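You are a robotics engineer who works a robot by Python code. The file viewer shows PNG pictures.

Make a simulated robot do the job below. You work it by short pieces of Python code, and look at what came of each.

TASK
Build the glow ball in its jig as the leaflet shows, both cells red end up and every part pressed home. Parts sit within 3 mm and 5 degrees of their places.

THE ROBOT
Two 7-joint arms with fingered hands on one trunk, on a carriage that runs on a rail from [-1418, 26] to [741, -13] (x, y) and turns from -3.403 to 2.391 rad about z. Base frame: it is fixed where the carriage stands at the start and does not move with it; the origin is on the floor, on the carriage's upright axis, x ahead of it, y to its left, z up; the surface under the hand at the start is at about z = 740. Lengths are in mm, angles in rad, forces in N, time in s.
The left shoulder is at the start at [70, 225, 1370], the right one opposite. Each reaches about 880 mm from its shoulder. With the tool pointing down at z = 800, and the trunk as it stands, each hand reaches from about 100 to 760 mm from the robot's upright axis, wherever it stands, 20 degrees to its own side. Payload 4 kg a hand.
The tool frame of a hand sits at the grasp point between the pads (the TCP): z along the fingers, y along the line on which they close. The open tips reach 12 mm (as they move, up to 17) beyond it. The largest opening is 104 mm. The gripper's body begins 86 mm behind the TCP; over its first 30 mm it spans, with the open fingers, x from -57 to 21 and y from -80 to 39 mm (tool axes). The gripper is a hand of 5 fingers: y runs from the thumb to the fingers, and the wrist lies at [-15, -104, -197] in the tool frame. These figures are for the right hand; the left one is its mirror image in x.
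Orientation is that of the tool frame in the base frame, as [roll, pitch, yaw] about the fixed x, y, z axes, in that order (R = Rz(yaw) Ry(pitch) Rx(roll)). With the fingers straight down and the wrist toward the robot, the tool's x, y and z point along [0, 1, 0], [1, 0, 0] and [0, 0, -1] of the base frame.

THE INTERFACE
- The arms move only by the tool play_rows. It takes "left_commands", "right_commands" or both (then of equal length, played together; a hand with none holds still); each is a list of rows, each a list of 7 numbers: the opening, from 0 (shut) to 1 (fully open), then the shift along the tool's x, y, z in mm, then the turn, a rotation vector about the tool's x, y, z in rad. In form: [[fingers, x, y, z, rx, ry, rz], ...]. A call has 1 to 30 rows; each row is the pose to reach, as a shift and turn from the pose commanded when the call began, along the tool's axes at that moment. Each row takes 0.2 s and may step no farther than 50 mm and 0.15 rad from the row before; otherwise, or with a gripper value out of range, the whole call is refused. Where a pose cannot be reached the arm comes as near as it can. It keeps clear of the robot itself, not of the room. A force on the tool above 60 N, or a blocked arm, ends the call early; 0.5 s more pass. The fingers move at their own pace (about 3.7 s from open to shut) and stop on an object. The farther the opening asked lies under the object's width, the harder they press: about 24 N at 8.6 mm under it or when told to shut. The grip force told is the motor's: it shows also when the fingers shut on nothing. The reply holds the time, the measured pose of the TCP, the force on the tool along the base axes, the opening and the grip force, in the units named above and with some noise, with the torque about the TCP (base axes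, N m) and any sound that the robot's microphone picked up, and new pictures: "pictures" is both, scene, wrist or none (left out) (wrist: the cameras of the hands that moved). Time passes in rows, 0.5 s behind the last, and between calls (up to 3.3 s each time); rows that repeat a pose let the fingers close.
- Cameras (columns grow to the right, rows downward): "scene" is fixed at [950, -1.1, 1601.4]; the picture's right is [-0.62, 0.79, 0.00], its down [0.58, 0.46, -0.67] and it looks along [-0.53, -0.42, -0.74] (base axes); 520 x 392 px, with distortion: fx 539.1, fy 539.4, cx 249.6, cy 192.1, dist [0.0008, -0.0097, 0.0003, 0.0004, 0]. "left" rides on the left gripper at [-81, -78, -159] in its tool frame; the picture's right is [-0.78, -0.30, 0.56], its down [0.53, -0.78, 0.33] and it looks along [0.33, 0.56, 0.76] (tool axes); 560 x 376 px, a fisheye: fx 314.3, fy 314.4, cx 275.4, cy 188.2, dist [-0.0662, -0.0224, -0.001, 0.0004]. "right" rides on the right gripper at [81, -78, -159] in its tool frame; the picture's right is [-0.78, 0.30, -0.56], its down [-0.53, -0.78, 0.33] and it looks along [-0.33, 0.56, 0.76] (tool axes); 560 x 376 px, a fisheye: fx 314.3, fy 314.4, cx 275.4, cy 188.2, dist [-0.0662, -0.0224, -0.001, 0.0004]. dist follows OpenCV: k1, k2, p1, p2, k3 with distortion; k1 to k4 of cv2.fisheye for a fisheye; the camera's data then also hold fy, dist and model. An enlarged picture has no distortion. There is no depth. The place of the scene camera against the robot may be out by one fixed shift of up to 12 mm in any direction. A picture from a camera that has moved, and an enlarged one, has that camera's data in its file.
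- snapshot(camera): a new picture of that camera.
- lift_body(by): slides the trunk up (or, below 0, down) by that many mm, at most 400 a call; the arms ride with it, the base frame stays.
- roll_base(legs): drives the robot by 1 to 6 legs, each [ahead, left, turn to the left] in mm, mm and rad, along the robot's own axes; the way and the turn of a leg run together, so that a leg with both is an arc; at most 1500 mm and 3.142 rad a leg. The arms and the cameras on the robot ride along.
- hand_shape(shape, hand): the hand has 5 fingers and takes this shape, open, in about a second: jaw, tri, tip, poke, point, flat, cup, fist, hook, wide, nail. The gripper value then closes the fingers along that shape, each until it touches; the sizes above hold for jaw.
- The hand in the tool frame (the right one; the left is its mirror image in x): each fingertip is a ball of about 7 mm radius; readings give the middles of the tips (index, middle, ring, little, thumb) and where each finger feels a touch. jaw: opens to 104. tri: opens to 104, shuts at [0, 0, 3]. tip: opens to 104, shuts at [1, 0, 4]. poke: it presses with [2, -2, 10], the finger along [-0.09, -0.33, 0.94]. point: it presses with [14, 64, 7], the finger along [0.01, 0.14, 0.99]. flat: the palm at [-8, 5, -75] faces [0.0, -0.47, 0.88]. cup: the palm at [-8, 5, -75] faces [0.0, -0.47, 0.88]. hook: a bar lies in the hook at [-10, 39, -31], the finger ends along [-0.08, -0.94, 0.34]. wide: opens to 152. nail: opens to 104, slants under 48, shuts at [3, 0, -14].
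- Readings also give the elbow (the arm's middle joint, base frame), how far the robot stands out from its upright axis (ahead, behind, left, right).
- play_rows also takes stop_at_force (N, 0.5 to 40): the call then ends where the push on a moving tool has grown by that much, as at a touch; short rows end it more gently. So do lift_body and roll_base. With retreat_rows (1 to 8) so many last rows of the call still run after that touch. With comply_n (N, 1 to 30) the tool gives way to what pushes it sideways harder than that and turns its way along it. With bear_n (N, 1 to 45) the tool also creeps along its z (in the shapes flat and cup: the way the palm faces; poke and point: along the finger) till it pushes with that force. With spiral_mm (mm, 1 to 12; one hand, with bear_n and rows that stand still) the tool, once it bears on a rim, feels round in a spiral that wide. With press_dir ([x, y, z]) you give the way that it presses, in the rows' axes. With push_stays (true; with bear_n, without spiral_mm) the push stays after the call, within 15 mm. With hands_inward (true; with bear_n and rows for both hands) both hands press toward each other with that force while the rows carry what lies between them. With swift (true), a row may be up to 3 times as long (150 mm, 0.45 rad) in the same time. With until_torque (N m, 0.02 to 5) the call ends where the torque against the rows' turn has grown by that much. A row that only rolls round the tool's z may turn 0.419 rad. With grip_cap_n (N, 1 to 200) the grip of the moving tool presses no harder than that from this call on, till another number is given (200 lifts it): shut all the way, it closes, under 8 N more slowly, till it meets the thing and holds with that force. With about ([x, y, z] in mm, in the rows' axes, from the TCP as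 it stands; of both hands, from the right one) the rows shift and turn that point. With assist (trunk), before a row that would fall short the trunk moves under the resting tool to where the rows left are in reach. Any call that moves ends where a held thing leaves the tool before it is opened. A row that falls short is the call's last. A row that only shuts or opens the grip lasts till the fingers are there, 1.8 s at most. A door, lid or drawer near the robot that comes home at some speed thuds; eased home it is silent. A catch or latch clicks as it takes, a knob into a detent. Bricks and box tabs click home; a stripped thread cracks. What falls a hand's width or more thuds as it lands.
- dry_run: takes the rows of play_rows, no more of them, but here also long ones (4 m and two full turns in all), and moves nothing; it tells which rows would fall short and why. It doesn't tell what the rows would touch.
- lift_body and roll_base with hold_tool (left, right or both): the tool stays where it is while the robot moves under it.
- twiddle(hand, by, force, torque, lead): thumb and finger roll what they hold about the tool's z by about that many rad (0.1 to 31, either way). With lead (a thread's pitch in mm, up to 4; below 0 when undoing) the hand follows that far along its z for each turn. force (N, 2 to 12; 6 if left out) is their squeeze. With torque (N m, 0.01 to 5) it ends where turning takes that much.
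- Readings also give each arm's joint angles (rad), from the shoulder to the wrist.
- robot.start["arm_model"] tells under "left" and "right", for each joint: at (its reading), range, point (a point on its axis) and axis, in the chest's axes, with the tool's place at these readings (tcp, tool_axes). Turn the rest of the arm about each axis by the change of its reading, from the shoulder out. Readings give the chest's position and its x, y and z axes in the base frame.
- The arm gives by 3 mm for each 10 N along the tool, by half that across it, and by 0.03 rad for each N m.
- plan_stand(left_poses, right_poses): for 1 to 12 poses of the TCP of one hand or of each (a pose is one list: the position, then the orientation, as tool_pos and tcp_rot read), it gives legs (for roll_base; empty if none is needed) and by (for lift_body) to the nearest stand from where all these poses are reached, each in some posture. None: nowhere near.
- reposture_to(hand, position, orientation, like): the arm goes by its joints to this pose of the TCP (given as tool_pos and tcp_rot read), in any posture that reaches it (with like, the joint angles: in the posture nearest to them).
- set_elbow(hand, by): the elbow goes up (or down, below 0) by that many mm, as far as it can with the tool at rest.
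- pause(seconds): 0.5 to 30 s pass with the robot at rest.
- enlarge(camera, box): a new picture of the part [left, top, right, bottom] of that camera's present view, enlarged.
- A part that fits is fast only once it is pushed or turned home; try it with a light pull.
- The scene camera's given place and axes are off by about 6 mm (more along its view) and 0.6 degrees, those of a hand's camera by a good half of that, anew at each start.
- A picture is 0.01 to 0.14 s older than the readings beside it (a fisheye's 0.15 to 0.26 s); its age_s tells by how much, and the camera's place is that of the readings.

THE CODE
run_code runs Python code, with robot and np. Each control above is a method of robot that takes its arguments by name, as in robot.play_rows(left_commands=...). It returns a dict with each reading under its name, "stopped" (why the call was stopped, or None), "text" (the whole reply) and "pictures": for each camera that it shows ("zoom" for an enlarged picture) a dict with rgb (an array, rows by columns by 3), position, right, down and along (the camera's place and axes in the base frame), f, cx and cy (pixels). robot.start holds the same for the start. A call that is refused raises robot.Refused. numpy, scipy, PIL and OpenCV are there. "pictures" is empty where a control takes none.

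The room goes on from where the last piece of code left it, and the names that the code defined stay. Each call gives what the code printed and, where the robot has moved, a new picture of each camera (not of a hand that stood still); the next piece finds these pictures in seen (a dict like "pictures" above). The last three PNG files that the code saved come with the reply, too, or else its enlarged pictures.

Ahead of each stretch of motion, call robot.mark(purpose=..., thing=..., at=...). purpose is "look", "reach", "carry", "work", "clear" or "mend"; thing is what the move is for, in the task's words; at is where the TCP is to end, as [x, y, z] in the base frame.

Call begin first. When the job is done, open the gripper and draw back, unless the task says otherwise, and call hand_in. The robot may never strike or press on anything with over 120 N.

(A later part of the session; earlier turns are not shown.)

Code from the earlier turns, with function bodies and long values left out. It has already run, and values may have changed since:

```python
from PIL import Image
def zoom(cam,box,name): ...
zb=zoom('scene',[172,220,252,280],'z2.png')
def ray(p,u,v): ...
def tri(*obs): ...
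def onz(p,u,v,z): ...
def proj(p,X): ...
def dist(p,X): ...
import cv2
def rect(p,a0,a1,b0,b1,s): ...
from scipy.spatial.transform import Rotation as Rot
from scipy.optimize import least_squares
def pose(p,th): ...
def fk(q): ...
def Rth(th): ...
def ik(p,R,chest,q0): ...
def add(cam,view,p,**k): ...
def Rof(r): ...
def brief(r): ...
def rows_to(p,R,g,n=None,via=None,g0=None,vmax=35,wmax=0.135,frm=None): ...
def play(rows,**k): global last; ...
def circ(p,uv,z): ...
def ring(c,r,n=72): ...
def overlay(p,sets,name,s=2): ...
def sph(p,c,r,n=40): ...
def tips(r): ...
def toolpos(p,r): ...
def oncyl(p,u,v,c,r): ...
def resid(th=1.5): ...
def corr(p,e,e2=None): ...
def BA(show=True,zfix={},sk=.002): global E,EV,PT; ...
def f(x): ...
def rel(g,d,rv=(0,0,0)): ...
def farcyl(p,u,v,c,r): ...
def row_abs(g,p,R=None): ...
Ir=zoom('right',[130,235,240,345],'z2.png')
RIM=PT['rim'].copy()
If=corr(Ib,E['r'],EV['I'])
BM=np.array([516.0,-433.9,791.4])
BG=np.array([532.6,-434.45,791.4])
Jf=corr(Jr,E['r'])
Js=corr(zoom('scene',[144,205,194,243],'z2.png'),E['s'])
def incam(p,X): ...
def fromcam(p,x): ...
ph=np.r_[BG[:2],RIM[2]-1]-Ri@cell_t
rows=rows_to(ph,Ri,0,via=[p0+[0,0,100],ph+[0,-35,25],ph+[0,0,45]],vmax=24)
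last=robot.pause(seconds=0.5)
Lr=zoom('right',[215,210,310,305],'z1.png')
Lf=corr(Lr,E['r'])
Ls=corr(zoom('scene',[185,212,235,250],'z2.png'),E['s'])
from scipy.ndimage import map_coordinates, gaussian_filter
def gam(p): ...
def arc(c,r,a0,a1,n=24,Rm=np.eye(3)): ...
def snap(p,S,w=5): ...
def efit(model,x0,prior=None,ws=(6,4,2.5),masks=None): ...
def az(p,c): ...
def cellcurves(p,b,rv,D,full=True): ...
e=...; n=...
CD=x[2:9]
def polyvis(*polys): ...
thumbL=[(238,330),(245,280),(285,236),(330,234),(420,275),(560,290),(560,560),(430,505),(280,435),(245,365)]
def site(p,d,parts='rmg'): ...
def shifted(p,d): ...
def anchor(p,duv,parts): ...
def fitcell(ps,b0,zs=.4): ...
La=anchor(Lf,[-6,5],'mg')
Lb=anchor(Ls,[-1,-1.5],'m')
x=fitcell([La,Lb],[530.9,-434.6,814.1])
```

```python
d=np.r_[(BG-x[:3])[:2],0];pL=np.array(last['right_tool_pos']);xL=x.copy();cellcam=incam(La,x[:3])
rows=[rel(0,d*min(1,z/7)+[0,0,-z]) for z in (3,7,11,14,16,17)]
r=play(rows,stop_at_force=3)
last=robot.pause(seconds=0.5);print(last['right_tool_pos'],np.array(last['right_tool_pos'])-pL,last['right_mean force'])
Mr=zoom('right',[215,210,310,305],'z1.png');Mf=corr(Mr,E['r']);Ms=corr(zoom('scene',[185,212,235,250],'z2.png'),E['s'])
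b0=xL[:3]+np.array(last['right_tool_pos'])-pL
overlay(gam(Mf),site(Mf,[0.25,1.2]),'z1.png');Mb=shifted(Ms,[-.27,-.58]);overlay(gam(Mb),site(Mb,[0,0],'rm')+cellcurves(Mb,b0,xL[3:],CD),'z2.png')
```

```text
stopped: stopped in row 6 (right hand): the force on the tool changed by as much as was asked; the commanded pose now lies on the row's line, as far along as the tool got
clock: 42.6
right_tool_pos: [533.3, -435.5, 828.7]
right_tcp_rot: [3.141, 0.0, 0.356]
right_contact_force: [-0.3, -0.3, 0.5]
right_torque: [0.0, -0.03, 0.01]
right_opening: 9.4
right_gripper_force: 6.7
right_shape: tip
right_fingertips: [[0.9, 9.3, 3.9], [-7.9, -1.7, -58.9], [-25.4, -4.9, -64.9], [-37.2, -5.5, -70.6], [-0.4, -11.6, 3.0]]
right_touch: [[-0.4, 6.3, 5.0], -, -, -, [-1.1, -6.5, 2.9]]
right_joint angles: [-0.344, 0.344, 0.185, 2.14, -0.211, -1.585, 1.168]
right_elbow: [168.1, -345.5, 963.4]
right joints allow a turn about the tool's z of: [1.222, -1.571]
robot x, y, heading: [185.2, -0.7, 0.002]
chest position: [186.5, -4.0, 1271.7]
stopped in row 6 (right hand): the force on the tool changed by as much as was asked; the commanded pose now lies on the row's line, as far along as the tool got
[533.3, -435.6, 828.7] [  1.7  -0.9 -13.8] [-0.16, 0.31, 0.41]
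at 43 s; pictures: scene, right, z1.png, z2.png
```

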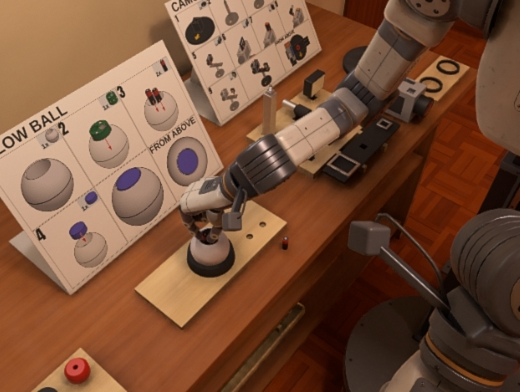

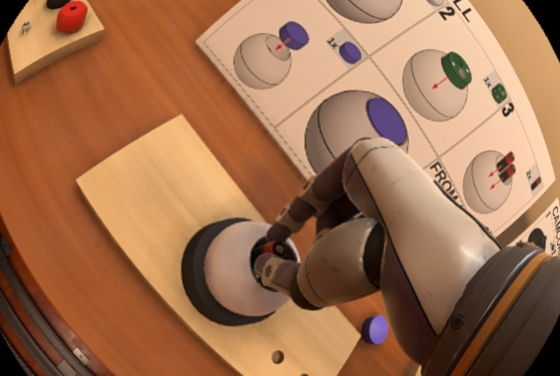

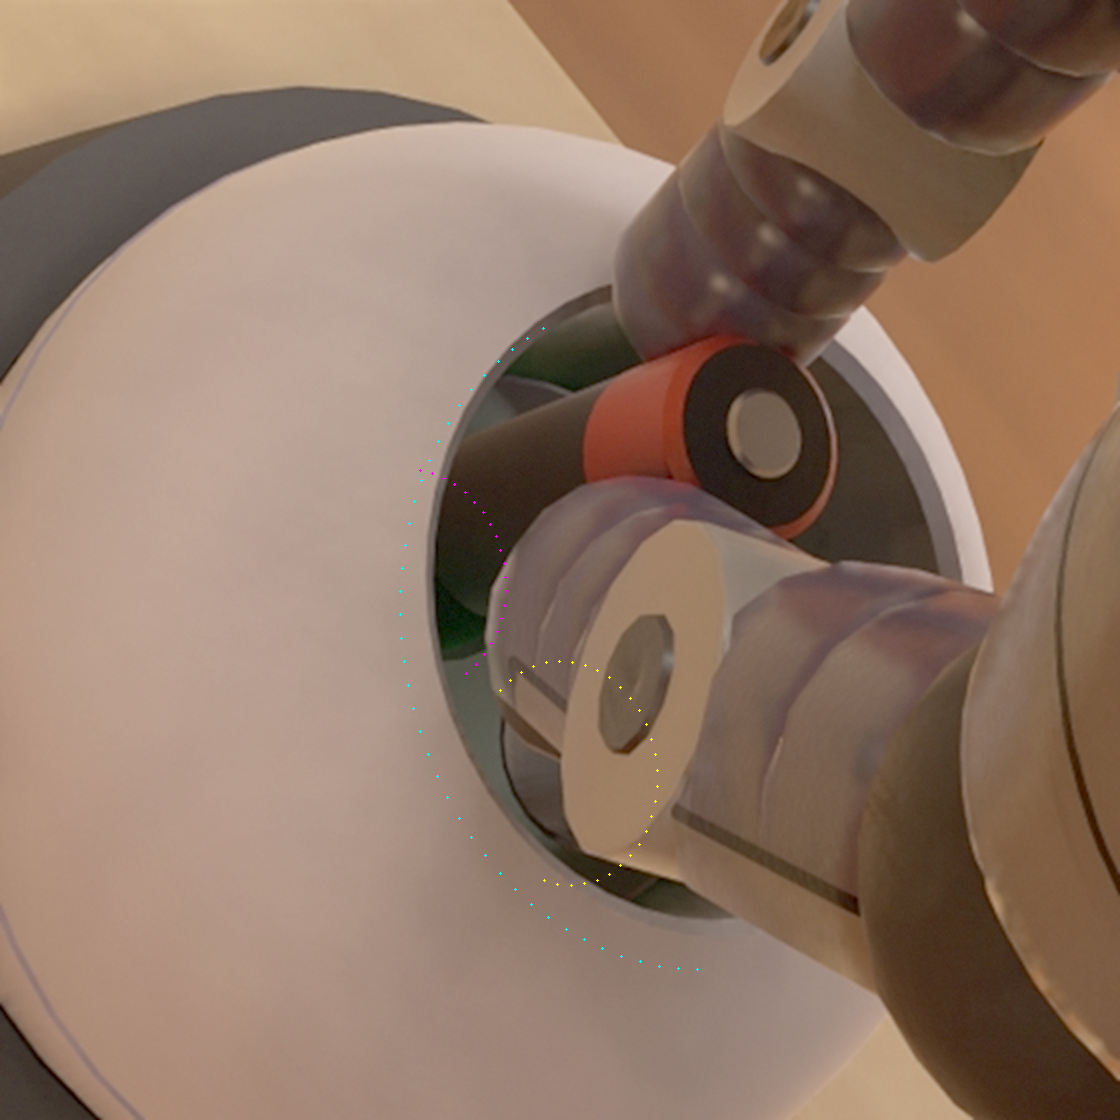

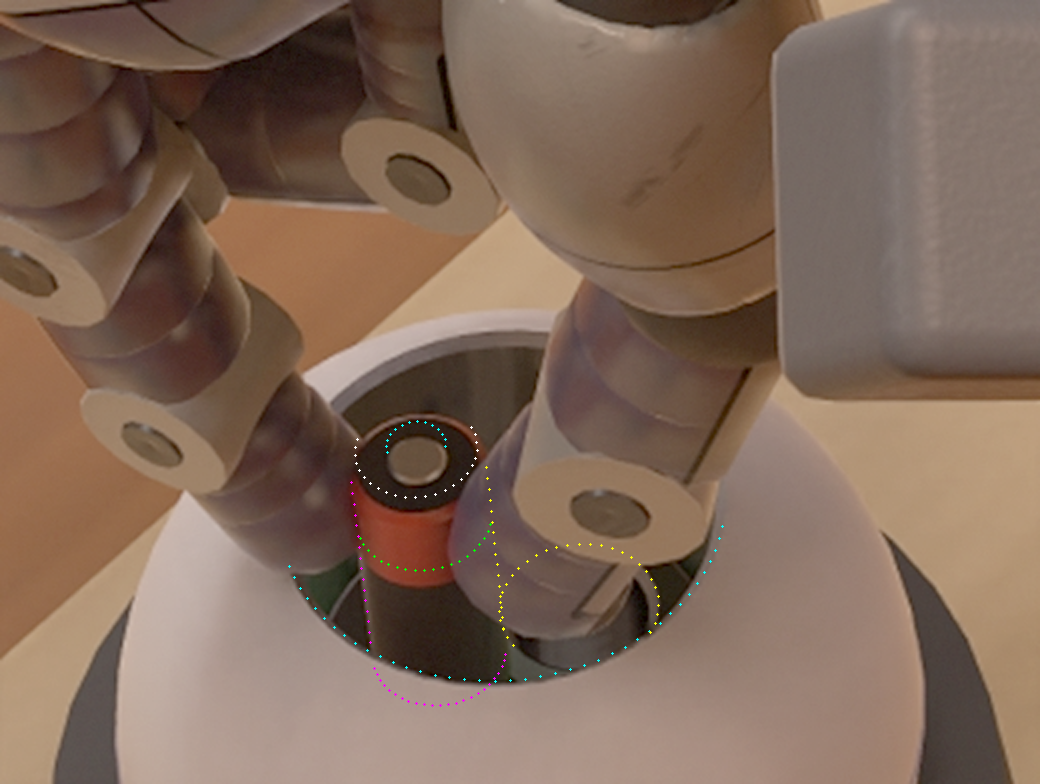

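```python
def sh3(p,d):
    q=dict(p);q['position']=p['position']+np.asarray(d);return q
def ballsil(p,c,r,a0,a1,n=40):
    d=c-p['position'];L=np.linalg.norm(d);d=d/L;a=np.cross(d,[0,0,1.]);a/=np.linalg.norm(a);b=np.cross(a,d);t=np.radians(np.linspace(a0,a1,n))
    return c-d*r*r/L+r*np.sqrt(1-r*r/L/L)*(np.outer(np.cos(t),a)+np.outer(np.sin(t),b))
def rimcurves(p,G):
    ro,ri,hi_,rb_,hb_=G;a=az(p,RIM)
    return [arc(RIM,ro,a-180,a+180,90),arc(RIM-[0,0,hi_],ri,a-180,a+180,90),ballsil(p,RIM-[0,0,hb_],rb_,0,360,120)]
Irf=corr(Ir,E['r'],EV['I']);inb=lambda q,w=560,h=560:(q[:,0]>4)&(q[:,0]<w-4)&(q[:,1]>4)&(q[:,1]<h-4)
Irf['vis']=lambda q:inb(q)&polyvis([(495,440),(520,375),(560,340),(560,495),(500,480)])(q)
G,e,n=efit(lambda G:[(Irf,S) for S in rimcurves(Irf,G)]+[(If,S) for S in rimcurves(If,G)[:2]],[19.62,18.6,1,36.2,30.5],ws=(3,2,2));print('G',G.round(2),e,n)
idx=[(303,135),(360,55),(400,0),(560,0),(560,60),(470,140),(415,185),(320,190)];cellp=[(205,255),(225,215),(365,163),(410,185),(422,225),(395,275),(240,312)]
pv=polyvis(thumbL,idx,cellp)
def camfit(p,d0,pv):
    p=dict(p);p['vis']=lambda q:inb(q)&pv(q)
    d,e,n=efit(lambda d:[(sh3(p,d),S) for S in rimcurves(sh3(p,d),G)],d0,ws=(3,2,2));print('cam',d.round(2),e,n);return d
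dL=camfit(La,[0,0,0],pv)
c,rr,e=circ(Mf,[(213.5,280),(300,143),(350,464.5),(481,285),(430,183),(244,395)],RIM[2]);print(c,rr,e)
k=G[0]/rr;d0=(RIM-k*(c-Mf['position']))-Mf['position'];print(d0)
dM=camfit(Mf,d0,pv);Ma=sh3(Mf,dM);bM=fromcam(Ma,cellcam);print('cell by hand cam',bM.round(2))
Mb['vis']=polyvis([(220,270),(235,230),(290,150),(400,150),(360,280),(290,325),(230,305)],[(80,240),(150,170),(180,220),(180,285),(110,290)],[(140,290),(185,328),(250,338),(320,320),(320,392),(140,392)])
xs=fitcell([Mb],bM,.05)
Ma['vis']=polyvis(thumbL,[(0,0),(260,160),(228,230),(222,330),(0,560)])
xM=fitcell([Ma,Mb],bM,1)
overlay(gam(Ma),rimcurves(Ma,G)+[ring(BG,7.14),ring(BM,7.12)],'z1.png');overlay(gam(Mb),cellcurves(Mb,xM[:3],xM[3:],CD),'z2.png',1.5)
```

```text
G [19.6  18.58  1.29 36.11 30.58] 0.48 427
cam [0.19 0.19 0.64] 0.28 120
[ 524.87 -435.17  815.78] 19.54 0.17
[-0.14626876  1.67522973  0.52408314]
cam [-0.43  1.02 -0.58] 0.51 117
cell by hand cam [ 533.06 -434.68  799.93]
cell [ 533.6  -434.22  799.93] tilt deg [ 0.81 -0.03] 0.05 73
cell [ 533.22 -434.61  799.23] tilt deg [ 1.17 -0.46] 0.69 128
at 43 s; pictures: z1.png, z2.png
```

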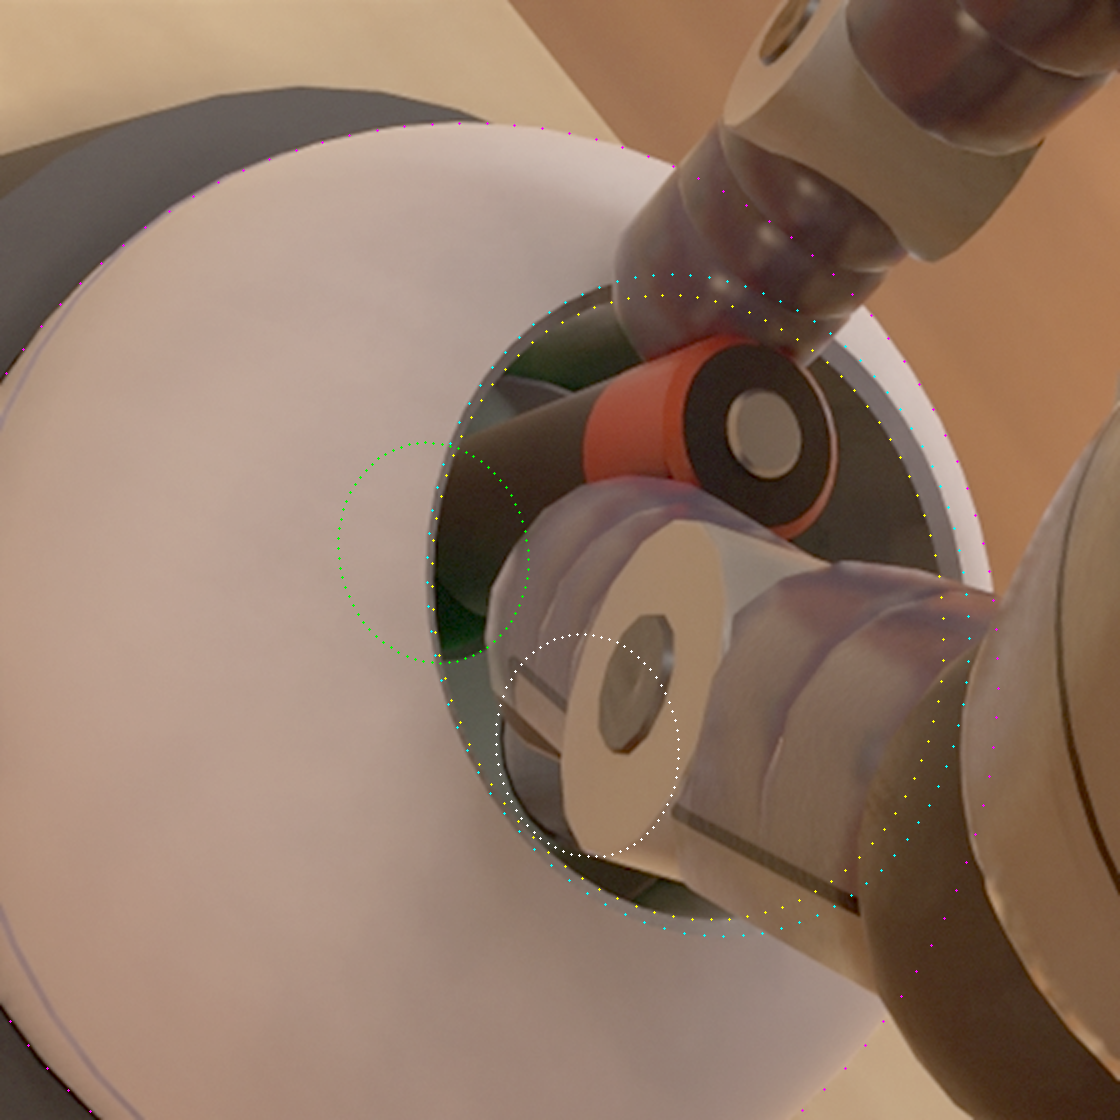

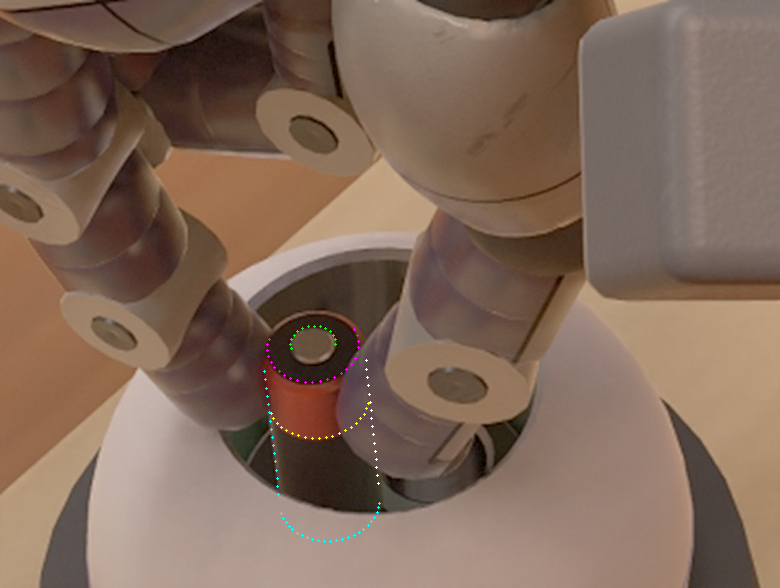

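```python
r=play([rel(0,[-0.6,0.15,-0.5])]*2)
Nr=zoom('right',[215,210,310,305],'z1.png');Nf=corr(Nr,E['r']);Nb=shifted(corr(zoom('scene',[185,212,235,250],'z2.png'),E['s']),[-.27,-.58]);Nb['vis']=Mb['vis']
def camfit2(p,d0,pv):
    p=dict(p);p['vis']=lambda q:inb(q)&pv(q);best=None
    for dx in(-1,0,1):
        for dy in(-1,0,1):
            d,e,n=efit(lambda d:[(sh3(p,d),S) for S in rimcurves(sh3(p,d),G)],np.array(d0)+[dx*.8,dy*.8,0],ws=(4,2,2))
            if best is None or n>best[2]: best=(d,e,n)
    print('cam',best[0].round(2),best[1:]);return best[0]
dN=camfit2(Nf,Ma['position']+[-.6,.15,-.5]-Nf['position'],pv);Na=sh3(Nf,dN);bN=fromcam(Na,cellcam);print('cell by hand cam',bN.round(2))
xs=fitcell([Nb],bN-[0,0,.7],.05)
overlay(gam(Na),rimcurves(Na,G)+cellcurves(Na,bN,xL[3:],CD),'z1.png',1.5);overlay(gam(Nb),cellcurves(Nb,xs[:3],xs[3:],CD),'z2.png',1.5)
```

```text
stopped: None
clock: 43.7
right_tool_pos: [533.0, -435.1, 828.7]
right_tcp_rot: [3.139, -0.001, 0.356]
right_contact_force: [0.2, -1.3, 1.6]
right_torque: [-0.03, -0.03, 0.0]
right_opening: 9.4
right_gripper_force: 6.7
right_shape: tip
right_fingertips: [[0.9, 9.3, 3.9], [-7.9, -1.7, -58.9], [-25.4, -4.9, -64.9], [-37.2, -5.5, -70.6], [0.4, -12.2, 1.5]]
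right_touch: [[-0.1, 7.0, 5.6], -, -, -, [-0.7, -5.8, 3.4]]
right_joint angles: [-0.346, 0.342, 0.183, 2.142, -0.215, -1.583, 1.169]
right_elbow: [168.6, -346.4, 966.5]
right joints allow a turn about the tool's z of: [1.222, -1.571]
robot x, y, heading: [185.2, -0.7, 0.002]
chest position: [186.5, -4.0, 1271.8]
cam [ 1.43 -1.17 -0.34] (0.47, 115)
cell by hand cam [ 533.01 -434.81  799.81]
cell [ 533.02 -434.23  799.11] tilt deg [ 0.85 -0.26] 0.05 77
at 44 s; pictures: scene, z1.png, z2.png
```

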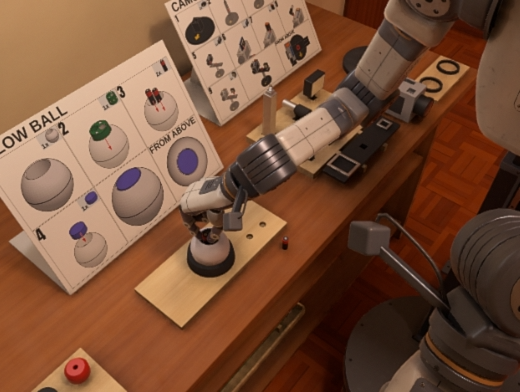

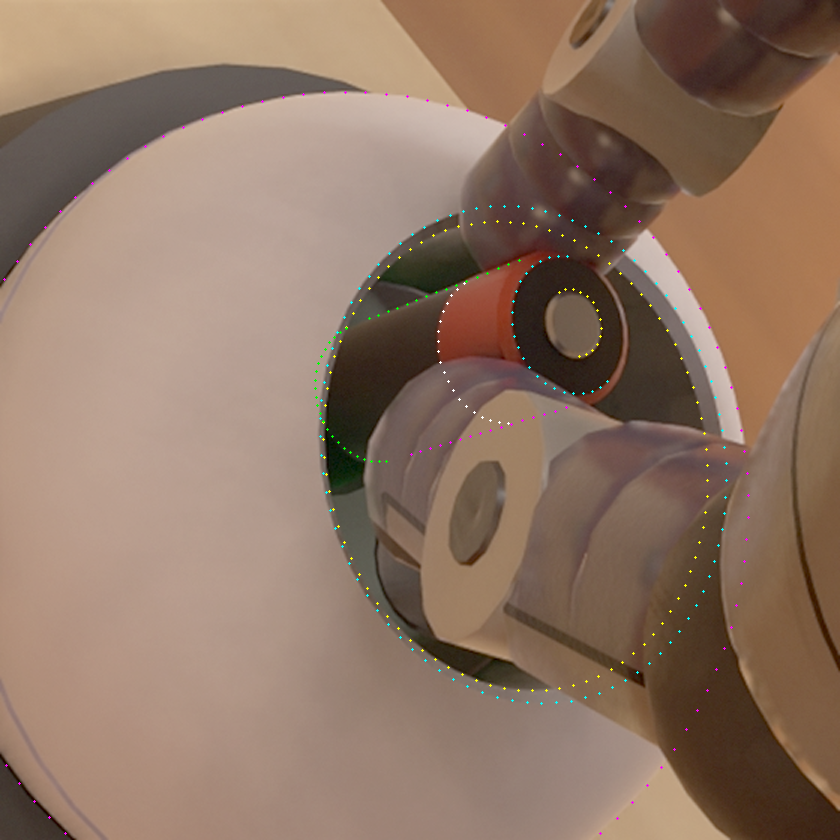

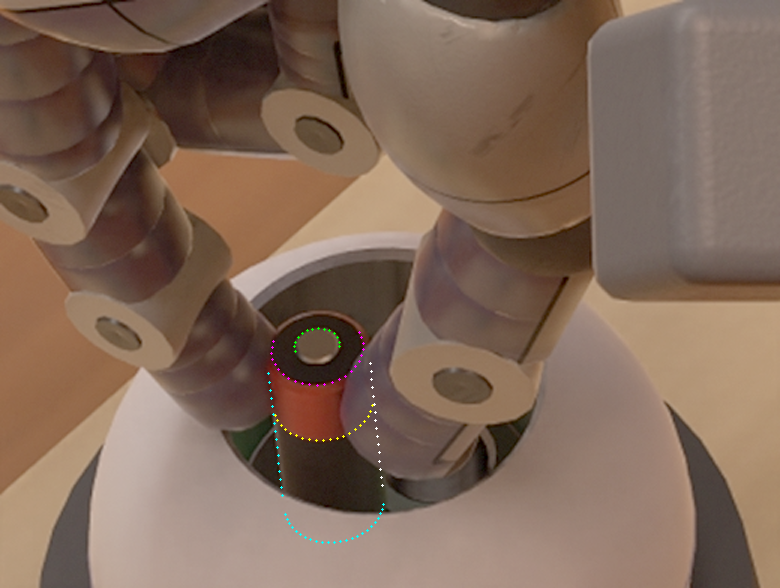

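```python
robot.mark(purpose='clear',thing='first cell',at=[533,-435,850])
r=play([rel(.18,[0,0,z]) for z in (1,1.3,1.8,3,9,17,21)])
Os=shifted(corr(zoom('scene',[185,212,235,250],'z2.png'),E['s']),[-.27,-.58]);Or=zoom('right',[205,210,300,305],'z1.png')
```

```text
stopped: None
clock: 46.1
right_tool_pos: [532.3, -435.6, 848.2]
right_tcp_rot: [3.141, -0.001, 0.356]
right_contact_force: [1.0, 0.7, 0.1]
right_torque: [-0.02, -0.01, -0.01]
right_opening: 20.0
right_gripper_force: 0.1
right_shape: tip
right_fingertips: [[1.1, 16.6, 4.7], [-8.6, -3.9, -47.1], [-25.1, -7.5, -55.5], [-36.8, -8.7, -62.1], [-0.5, -16.8, 3.5]]
right_joint angles: [-0.332, 0.353, 0.204, 2.192, -0.195, -1.644, 1.14]
right_elbow: [170.7, -347.9, 963.7]
right joints allow a turn about the tool's z of: [1.222, -1.571]
robot x, y, heading: [185.2, -0.7, 0.002]
chest position: [186.6, -4.1, 1271.7]
at 46 s; pictures: scene, right, z2.png, z1.png
```

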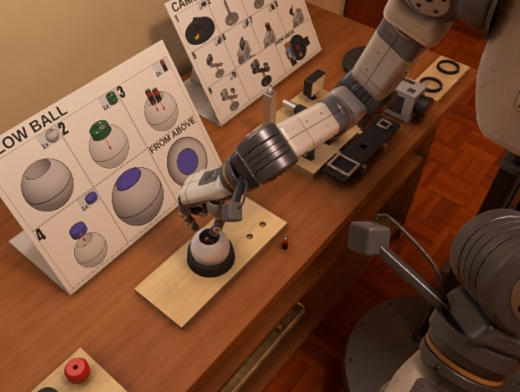

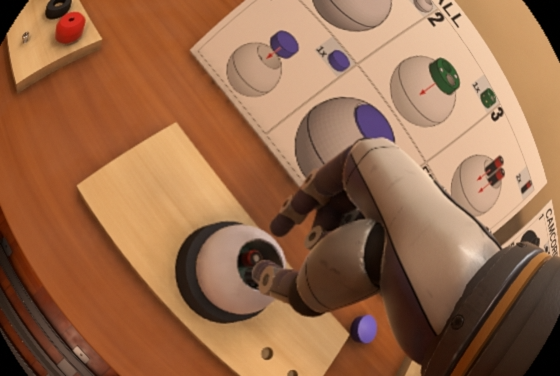

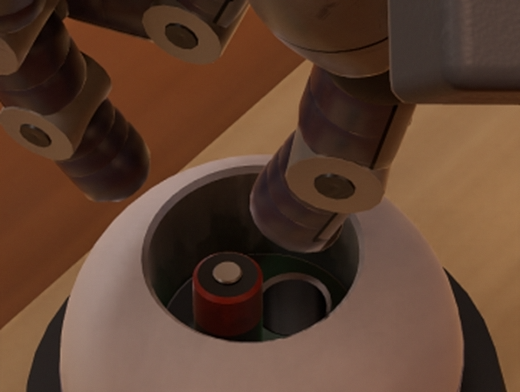

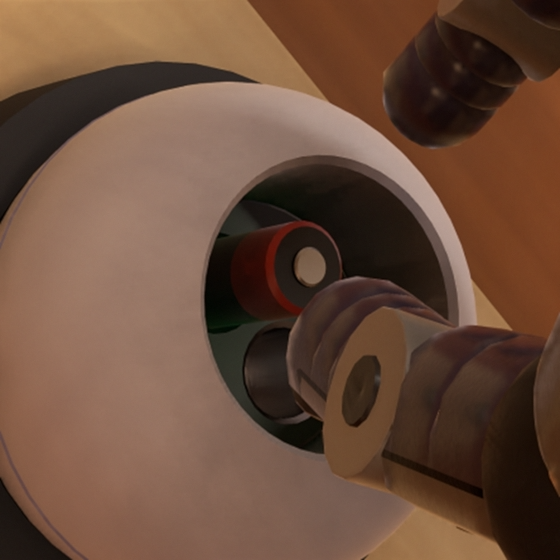

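```python
def onaxis(p,u,v,c):
    o,d=ray(p,u,v);t=((c[:2]-o[:2])@d[:2])/(d[:2]@d[:2]);return (o+t*d).round(2)
print(onaxis(Os,227,272,BG))
S2=corr(zoom('scene',[260,224,310,262],'z1.png'),E['s'])
x,e,n=efit(lambda x:[(S2,S) for S in cellcurves(S2,[x[0],x[1],739.7],(0,0),CD)],PT['c2'][:2]);print(x,e,n,PT['c2'])
C2=np.r_[PT['c2'][:2],739.7]
Rc=Rth(-65);pg=np.r_[C2[:2],768.8]+Rc@[0.3,0.3,0]
p0=np.array(last['right_tool_pos'])
rows=rows_to(pg,Rc,0.24,via=[[430,-358,860],pg+[0,0,55]],vmax=26)
print(len(rows),robot.dry_run(right_commands=rows)['text'])
R0=Rof(last);print(np.array([p0+R0@np.array(x[1:4]) for x in rows]).round())
```

```text
[ 531.34 -433.22  816.83]
[ 411.36578932 -342.55308566] 0.25 112 [ 411.35123117 -342.70224251  769.6620896 ]
14 every row is in reach
right fingertips at the last pose, as now bent (base frame): [[421.0, -357.0, 765.0], [403.0, -342.0, 817.0], [387.0, -346.0, 824.0], [376.0, -350.0, 831.0], [406.0, -326.0, 766.0]]
[[ 524. -429.  849.]
 [ 508. -417.  850.]
 [ 488. -402.  850.]
 [ 470. -388.  849.]
 [ 456. -377.  845.]
 [ 443. -368.  840.]
 [ 434. -360.  834.]
 [ 426. -354.  826.]
 [ 420. -350.  816.]
 [ 416. -346.  806.]
 [ 414. -344.  795.]
 [ 412. -343.  782.]
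 [ 412. -343.  773.]
 [ 412. -343.  769.]]
at 46 s; pictures: scene, z1.png
```

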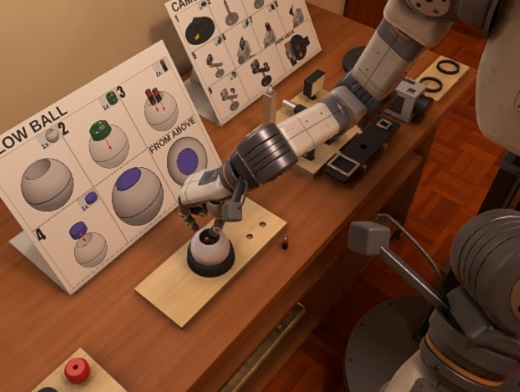

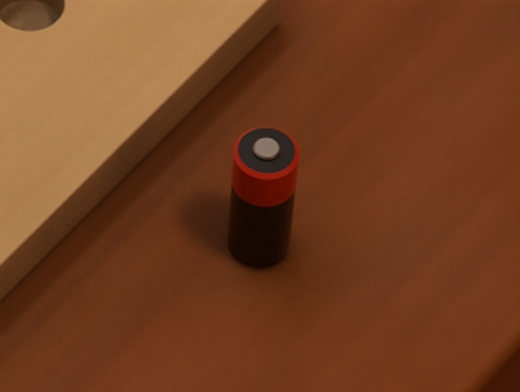

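```python
robot.mark(purpose='work',thing='first cell',at=[532,-434,810])
last=robot.hand_shape(shape='poke',hand='right');brief(last)
Ps=shifted(corr(zoom('scene',[185,212,235,250],'z2.png'),E['s']),[-.27,-.58]);Pr=zoom('right',[205,210,300,305],'z3.png')
Of=corr(Or,E['r']);thO=[(282,345),(300,300),(345,272),(400,280),(450,320),(560,330),(560,560),(330,490),(320,425),(290,400)]
pvO=polyvis(thO,[(378,100),(430,0),(560,0),(560,90),(480,140),(420,155)])
dO=camfit2(Of,[0,0,0],pvO);Oa=sh3(Of,dO)
print(tri((Oa,310,266.5),(Os,227,272)))
Oa['vis']=polyvis(thO,[(0,0),(250,170),(218,235),(210,330),(0,560)]);Os['vis']=polyvis([(140,290),(185,328),(250,338),(320,320),(320,392),(140,392)])
x,e,n=efit(lambda x:[(p,S) for p in (Oa,Os) for S in cellcurves(p,x[:3],x[3:5],CD)],[532.6,-434.4,786.8,-.04,-.04]);print(x[:3].round(2),np.degrees(x[3:]).round(1),e,n)
overlay(gam(Oa),cellcurves(Oa,x[:3],x[3:],CD)+[ring(BG,7.14),ring(RIM,19.6)],'z1.png')
```

```text
stopped: None
clock: 47.7
right_tool_pos: [532.3, -435.6, 848.1]
right_tcp_rot: [3.141, 0.0, 0.356]
right_contact_force: [0.1, -0.2, 1.0]
right_torque: [0.0, -0.01, 0.02]
right_opening: 0.3
right_gripper_force: 0.0
right_shape: poke
right_fingertips: [[0.7, 5.7, 3.8], [-9.1, -4.1, -44.4], [-24.5, -7.0, -49.4], [-38.4, -8.4, -57.0], [9.4, 0.3, -37.3]]
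right_joint angles: [-0.332, 0.353, 0.202, 2.19, -0.195, -1.644, 1.14]
right_elbow: [170.7, -347.9, 963.7]
robot x, y, heading: [185.2, -0.7, 0.002]
chest position: [186.5, -4.1, 1271.7]
cam [ 0.62  0.7  -0.95] (0.25, 176)
(array([ 530.2, -434.6,  814.8]), [0.2, 0.2])
[ 532.43 -434.59  785.38] [-0.5 -3.6] 0.71 116
at 48 s; pictures: scene, right, z2.png, z3.png, z1.png
```

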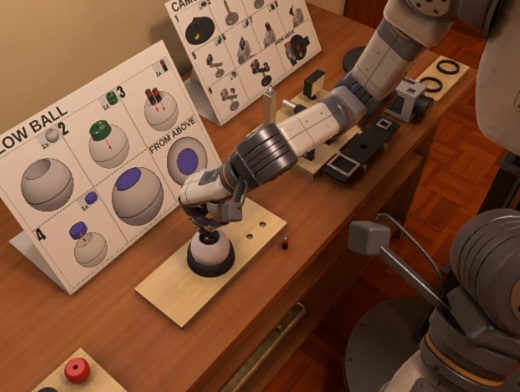

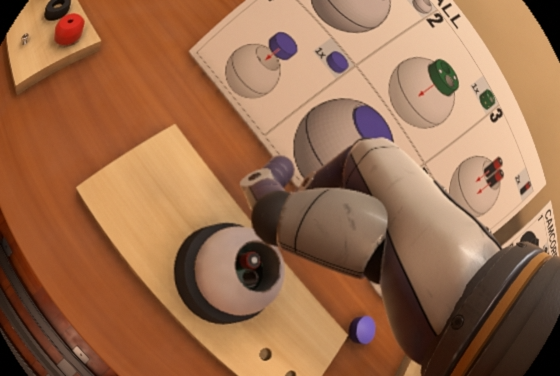

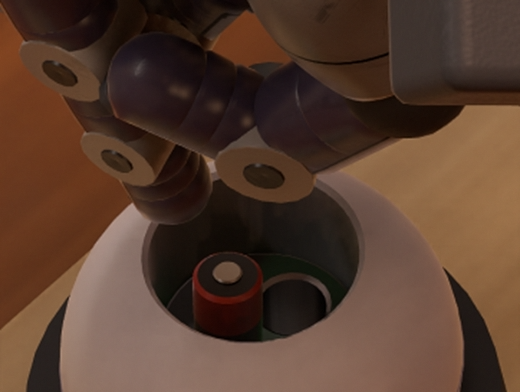

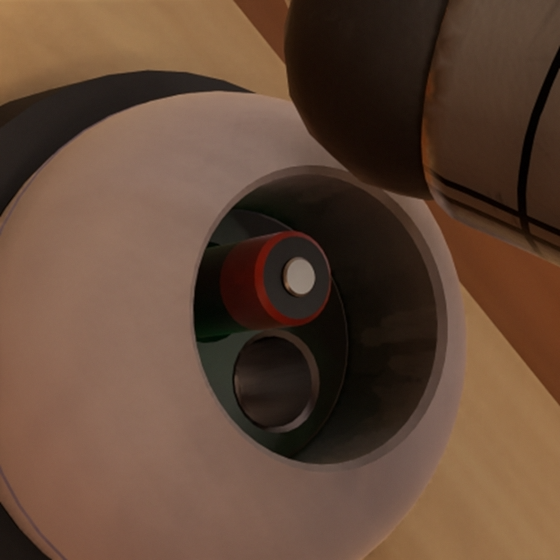

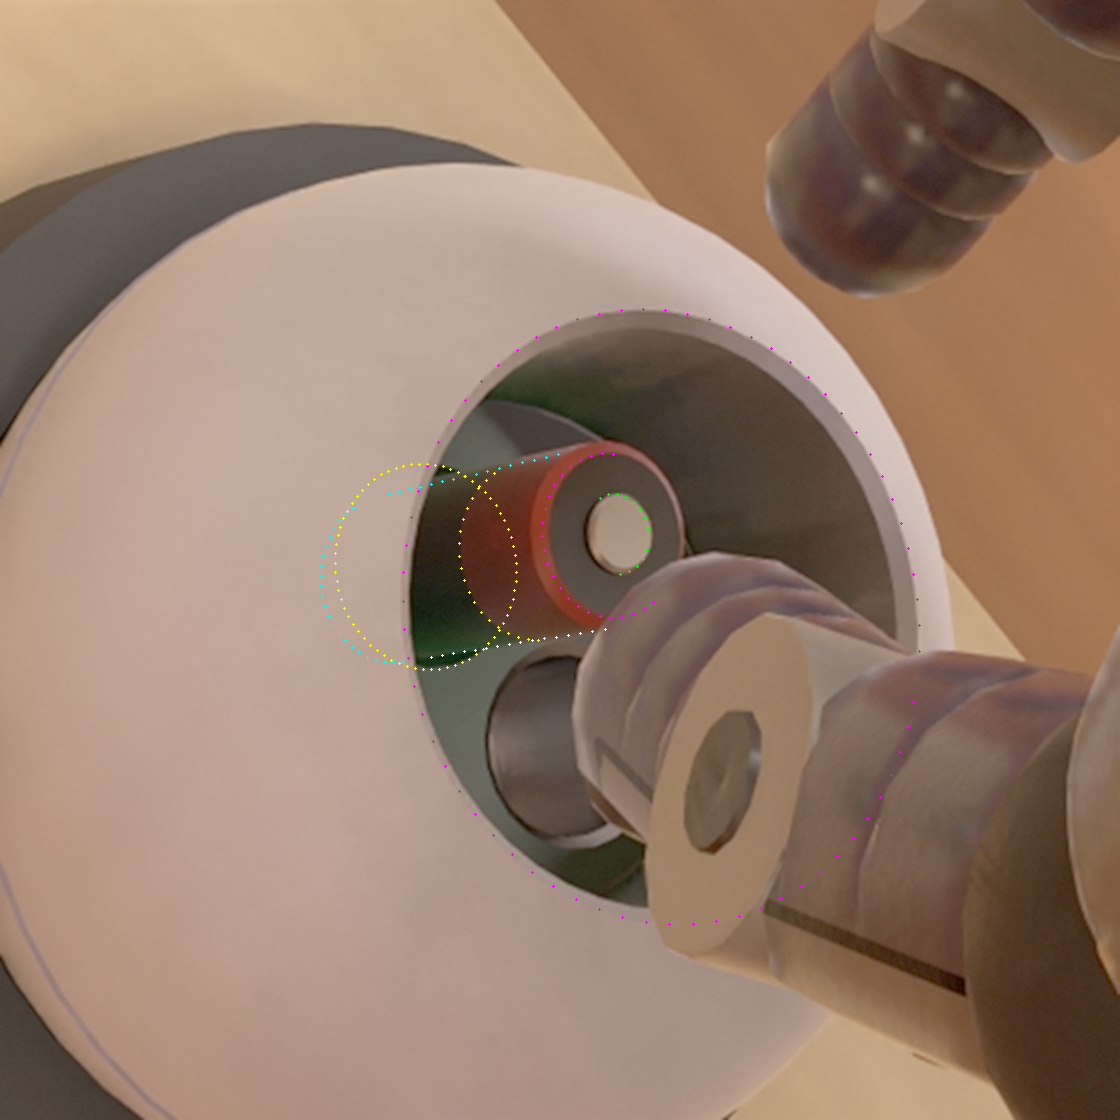

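```python
TIP=np.array([2.2,0.4,3.6])
Rq=Rot.from_rotvec(np.radians([-7,-11,0])).as_matrix()@Rth(-70)
print('finger up dir',(-Rq@[-0.09,-0.33,0.94]).round(2))
ph=np.array([530.4,-434.6,814.9+12])-Rq@TIP
r=play(rows_to(ph,Rq,0,n=4))
T=tips(last);print(T.round(1))
Qs=shifted(corr(zoom('scene',[185,212,235,250],'z2.png'),E['s']),[-.27,-.58]);Qr=zoom('right',[215,200,320,305],'z3.png')
overlay(gam(Qs),[sph(Qs,T[0],7),np.array([[530.2,-434.6,814.9+k] for k in range(13)])],'z2.png')
```

```text
finger up dir [ 0.01 -0.16  0.99]
stopped: None
clock: 48.9
right_tool_pos: [526.8, -434.3, 830.1]
right_tcp_rot: [2.961, -0.138, 0.361]
right_contact_force: [1.0, 0.3, 0.3]
right_torque: [0.03, 0.02, -0.01]
right_opening: 0.3
right_gripper_force: 0.0
right_shape: poke
right_fingertips: [[1.7, 0.7, 3.1], [-9.0, -4.0, -47.3], [-25.2, -7.2, -54.8], [-37.1, -9.0, -61.6], [5.7, -3.4, -40.9]]
right_joint angles: [-0.485, 0.274, 0.155, 2.19, -0.435, -1.349, 1.335]
right_elbow: [122.8, -325.9, 976.5]
right joints allow a turn about the tool's z of: [1.396, -1.571]
robot x, y, heading: [185.2, -0.7, 0.002]
chest position: [186.5, -4.1, 1271.7]
[[ 529.2 -434.7  827.4]
 [ 508.2 -428.   874.2]
 [ 490.7 -429.8  878.7]
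 [ 477.8 -431.5  883.4]
 [ 523.2 -424.2  870.1]]
at 49 s; pictures: scene, right, z3.png, z2.png
```

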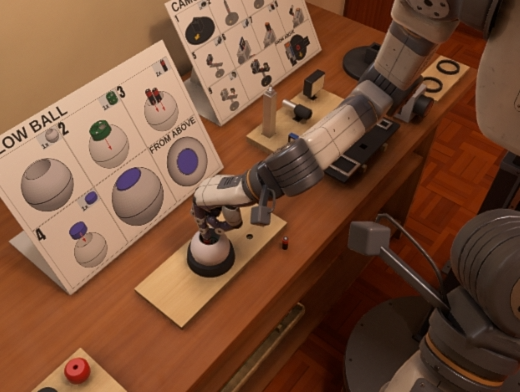

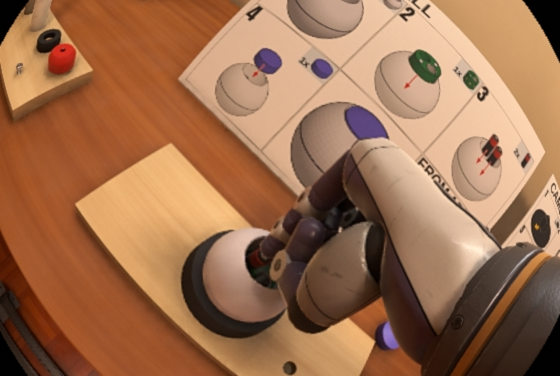

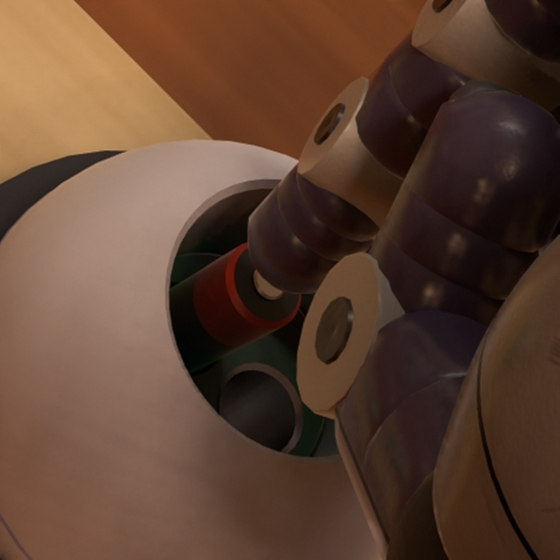

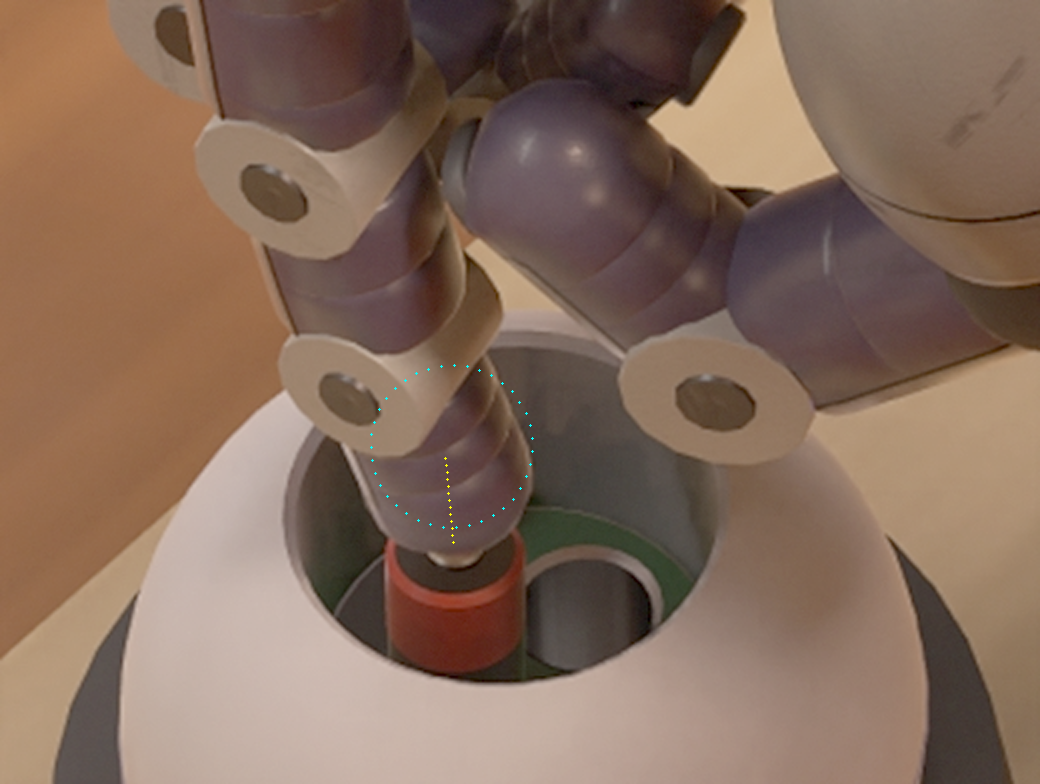

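```python
rows=[rel(0,[dx,dy,-z]) for dx,dy,z in [(1,0,1.5),(1.6,0,3),(2.2,.1,4.5),(2.6,.2,6),(2.6,.3,9),(2.6,.3,12),(2.6,.3,15),(2.6,.3,17),(2.6,.5,19),(2.6,.8,20.5),(2.6,1,22),(2.6,1.2,23.5),(2.6,1.4,25),(2.6,1.6,26.5),(2.6,1.8,28)]]
r=play(rows,stop_at_force=15)
Qs=shifted(corr(zoom('scene',[185,212,235,250],'z2.png'),E['s']),[-.27,-.58]);Qr=zoom('right',[215,200,320,305],'z3.png')
print(tips(last)[0])
```

```text
stopped: None
clock: 52.5
right_tool_pos: [532.7, -432.8, 809.2]
right_tcp_rot: [2.95, -0.146, 0.363]
right_contact_force: [0.5, -2.7, 14.0]
right_torque: [-0.05, -0.04, -0.02]
right_opening: 0.3
right_gripper_force: 0.1
right_shape: poke
right_fingertips: [[2.0, 0.7, 3.0], [-9.0, -4.0, -47.3], [-25.2, -7.2, -54.8], [-37.1, -9.0, -61.6], [5.7, -3.4, -40.9]]
right_touch: [[-2.8, 2.5, 9.4], -, -, -, -]
right_joint angles: [-0.476, 0.265, 0.131, 2.119, -0.473, -1.288, 1.382]
right_elbow: [125.3, -321.1, 972.2]
right joints allow a turn about the tool's z of: [1.745, -2.793]
robot x, y, heading: [185.2, -0.7, 0.002]
chest position: [186.5, -3.5, 1270.8]
heard: snap
[ 535.37904512 -433.12859594  806.70906805]
at 52 s; pictures: scene, right, z2.png, z3.png
```

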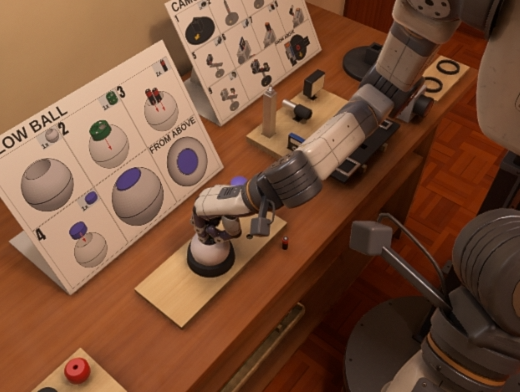

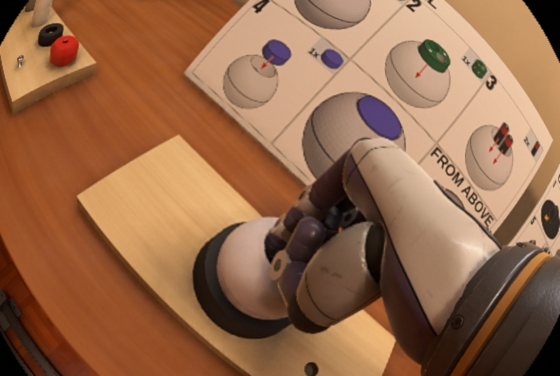

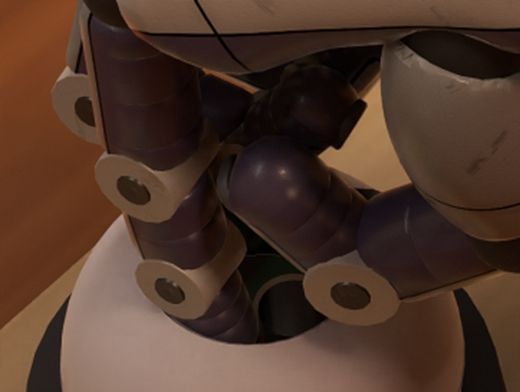

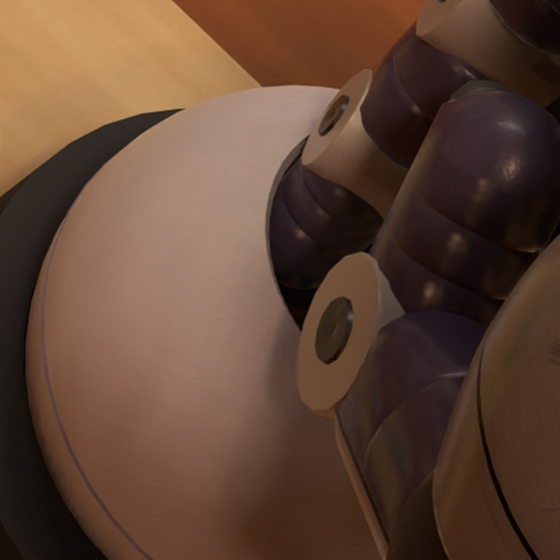

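```python
robot.mark(purpose='clear',thing='first cell',at=[485,-400,852])
pc=np.array([529.4,-432.5,802.1])
rows=rows_to([485,-400,852],Rth(-70),0,via=[pc+[0,0,50],pc+[-3,2,58]],frm=(pc,Rq),vmax=18)
print(np.array([pc+Rq@np.array(x[1:4]) for x in rows]).round())
n=len(rows)
for i,x_ in enumerate(rows): x_[4:]=list(np.array(rows[-1][4:])*max(0,(i-1)/(n-2)))
r=play(rows)
robot.mark(purpose='reach',thing='second cell',at=[411.6,-342.8,768.8])
last=robot.hand_shape(shape='tip',hand='right');print(last['right_tool_pos'],last['right_tcp_rot'])
Rs=shifted(corr(zoom('scene',[185,212,235,250],'z2.png'),E['s']),[-.27,-.58]);Rr=zoom('right',[205,160,310,265],'z3.png')
```

```text
[[ 529. -432.  812.]
 [ 529. -432.  827.]
 [ 526. -430.  844.]
 [ 519. -425.  852.]
 [ 506. -415.  855.]
 [ 493. -406.  853.]
 [ 485. -400.  852.]]
stopped: None
clock: 54.3
right_tool_pos: [485.4, -400.0, 851.5]
right_tcp_rot: [3.141, -0.005, 0.344]
right_contact_force: [-0.7, 0.0, 0.2]
right_torque: [0.0, 0.03, -0.02]
right_opening: 0.3
right_gripper_force: 0.1
right_shape: poke
right_fingertips: [[1.3, 0.9, 3.2], [-9.0, -4.0, -47.3], [-25.2, -7.2, -54.8], [-37.1, -9.0, -61.6], [5.7, -3.4, -40.9]]
right_joint angles: [-0.48, 0.271, 0.169, 2.34, -0.286, -1.649, 1.178]
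right_elbow: [123.9, -323.6, 970.5]
right joints allow a turn about the tool's z of: [0.873, -1.396]
robot x, y, heading: [185.2, -0.7, 0.002]
chest position: [187.1, -4.1, 1271.1]
[485.7, -400.3, 851.3] [3.141, -0.005, 0.344]
at 56 s; pictures: scene, right, z2.png, z3.png
```

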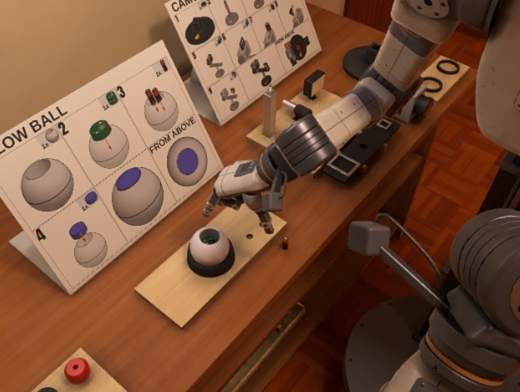

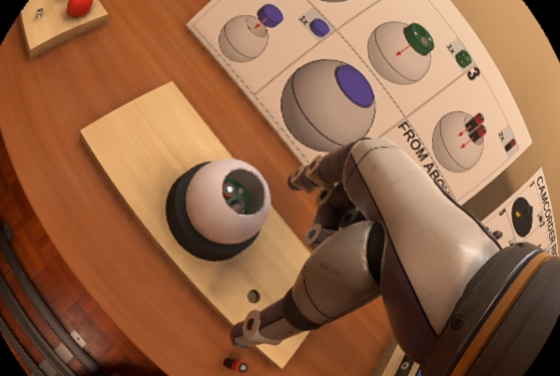

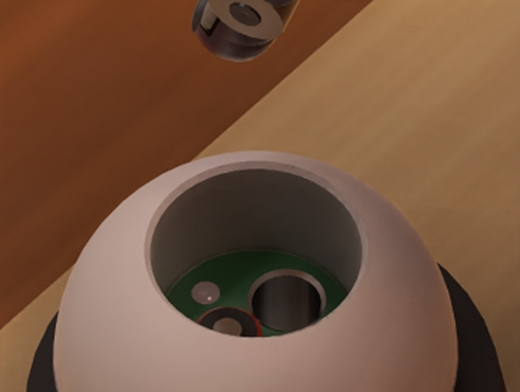

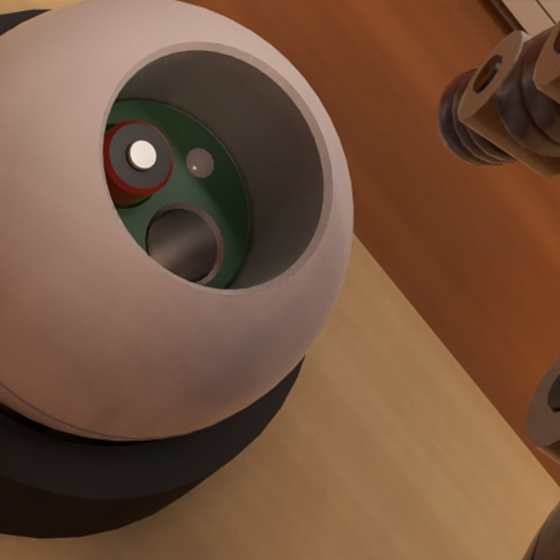

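```python
zb2=zoom('scene',[172,220,252,280],'z2.png')
im=np.hstack([gam(zb)['rgb'],gam(zb2)['rgb']]);g1=gam(zb)['rgb'].mean(2);g2=gam(zb2)['rgb'].mean(2)
Image.fromarray(im).save('z2.png');Image.fromarray(cv2.resize(np.uint8(np.dstack([g1,g2,g2])),None,fx=2,fy=2)).save('z1.png')
Rb=zoom('right',[160,148,280,268],'z3.png');Image.fromarray(cv2.resize(gam(Rb)['rgb'],None,fx=2,fy=2)).save('z3.png')
```

```text
at 56 s; pictures: z2.png, z1.png, z3.png
```

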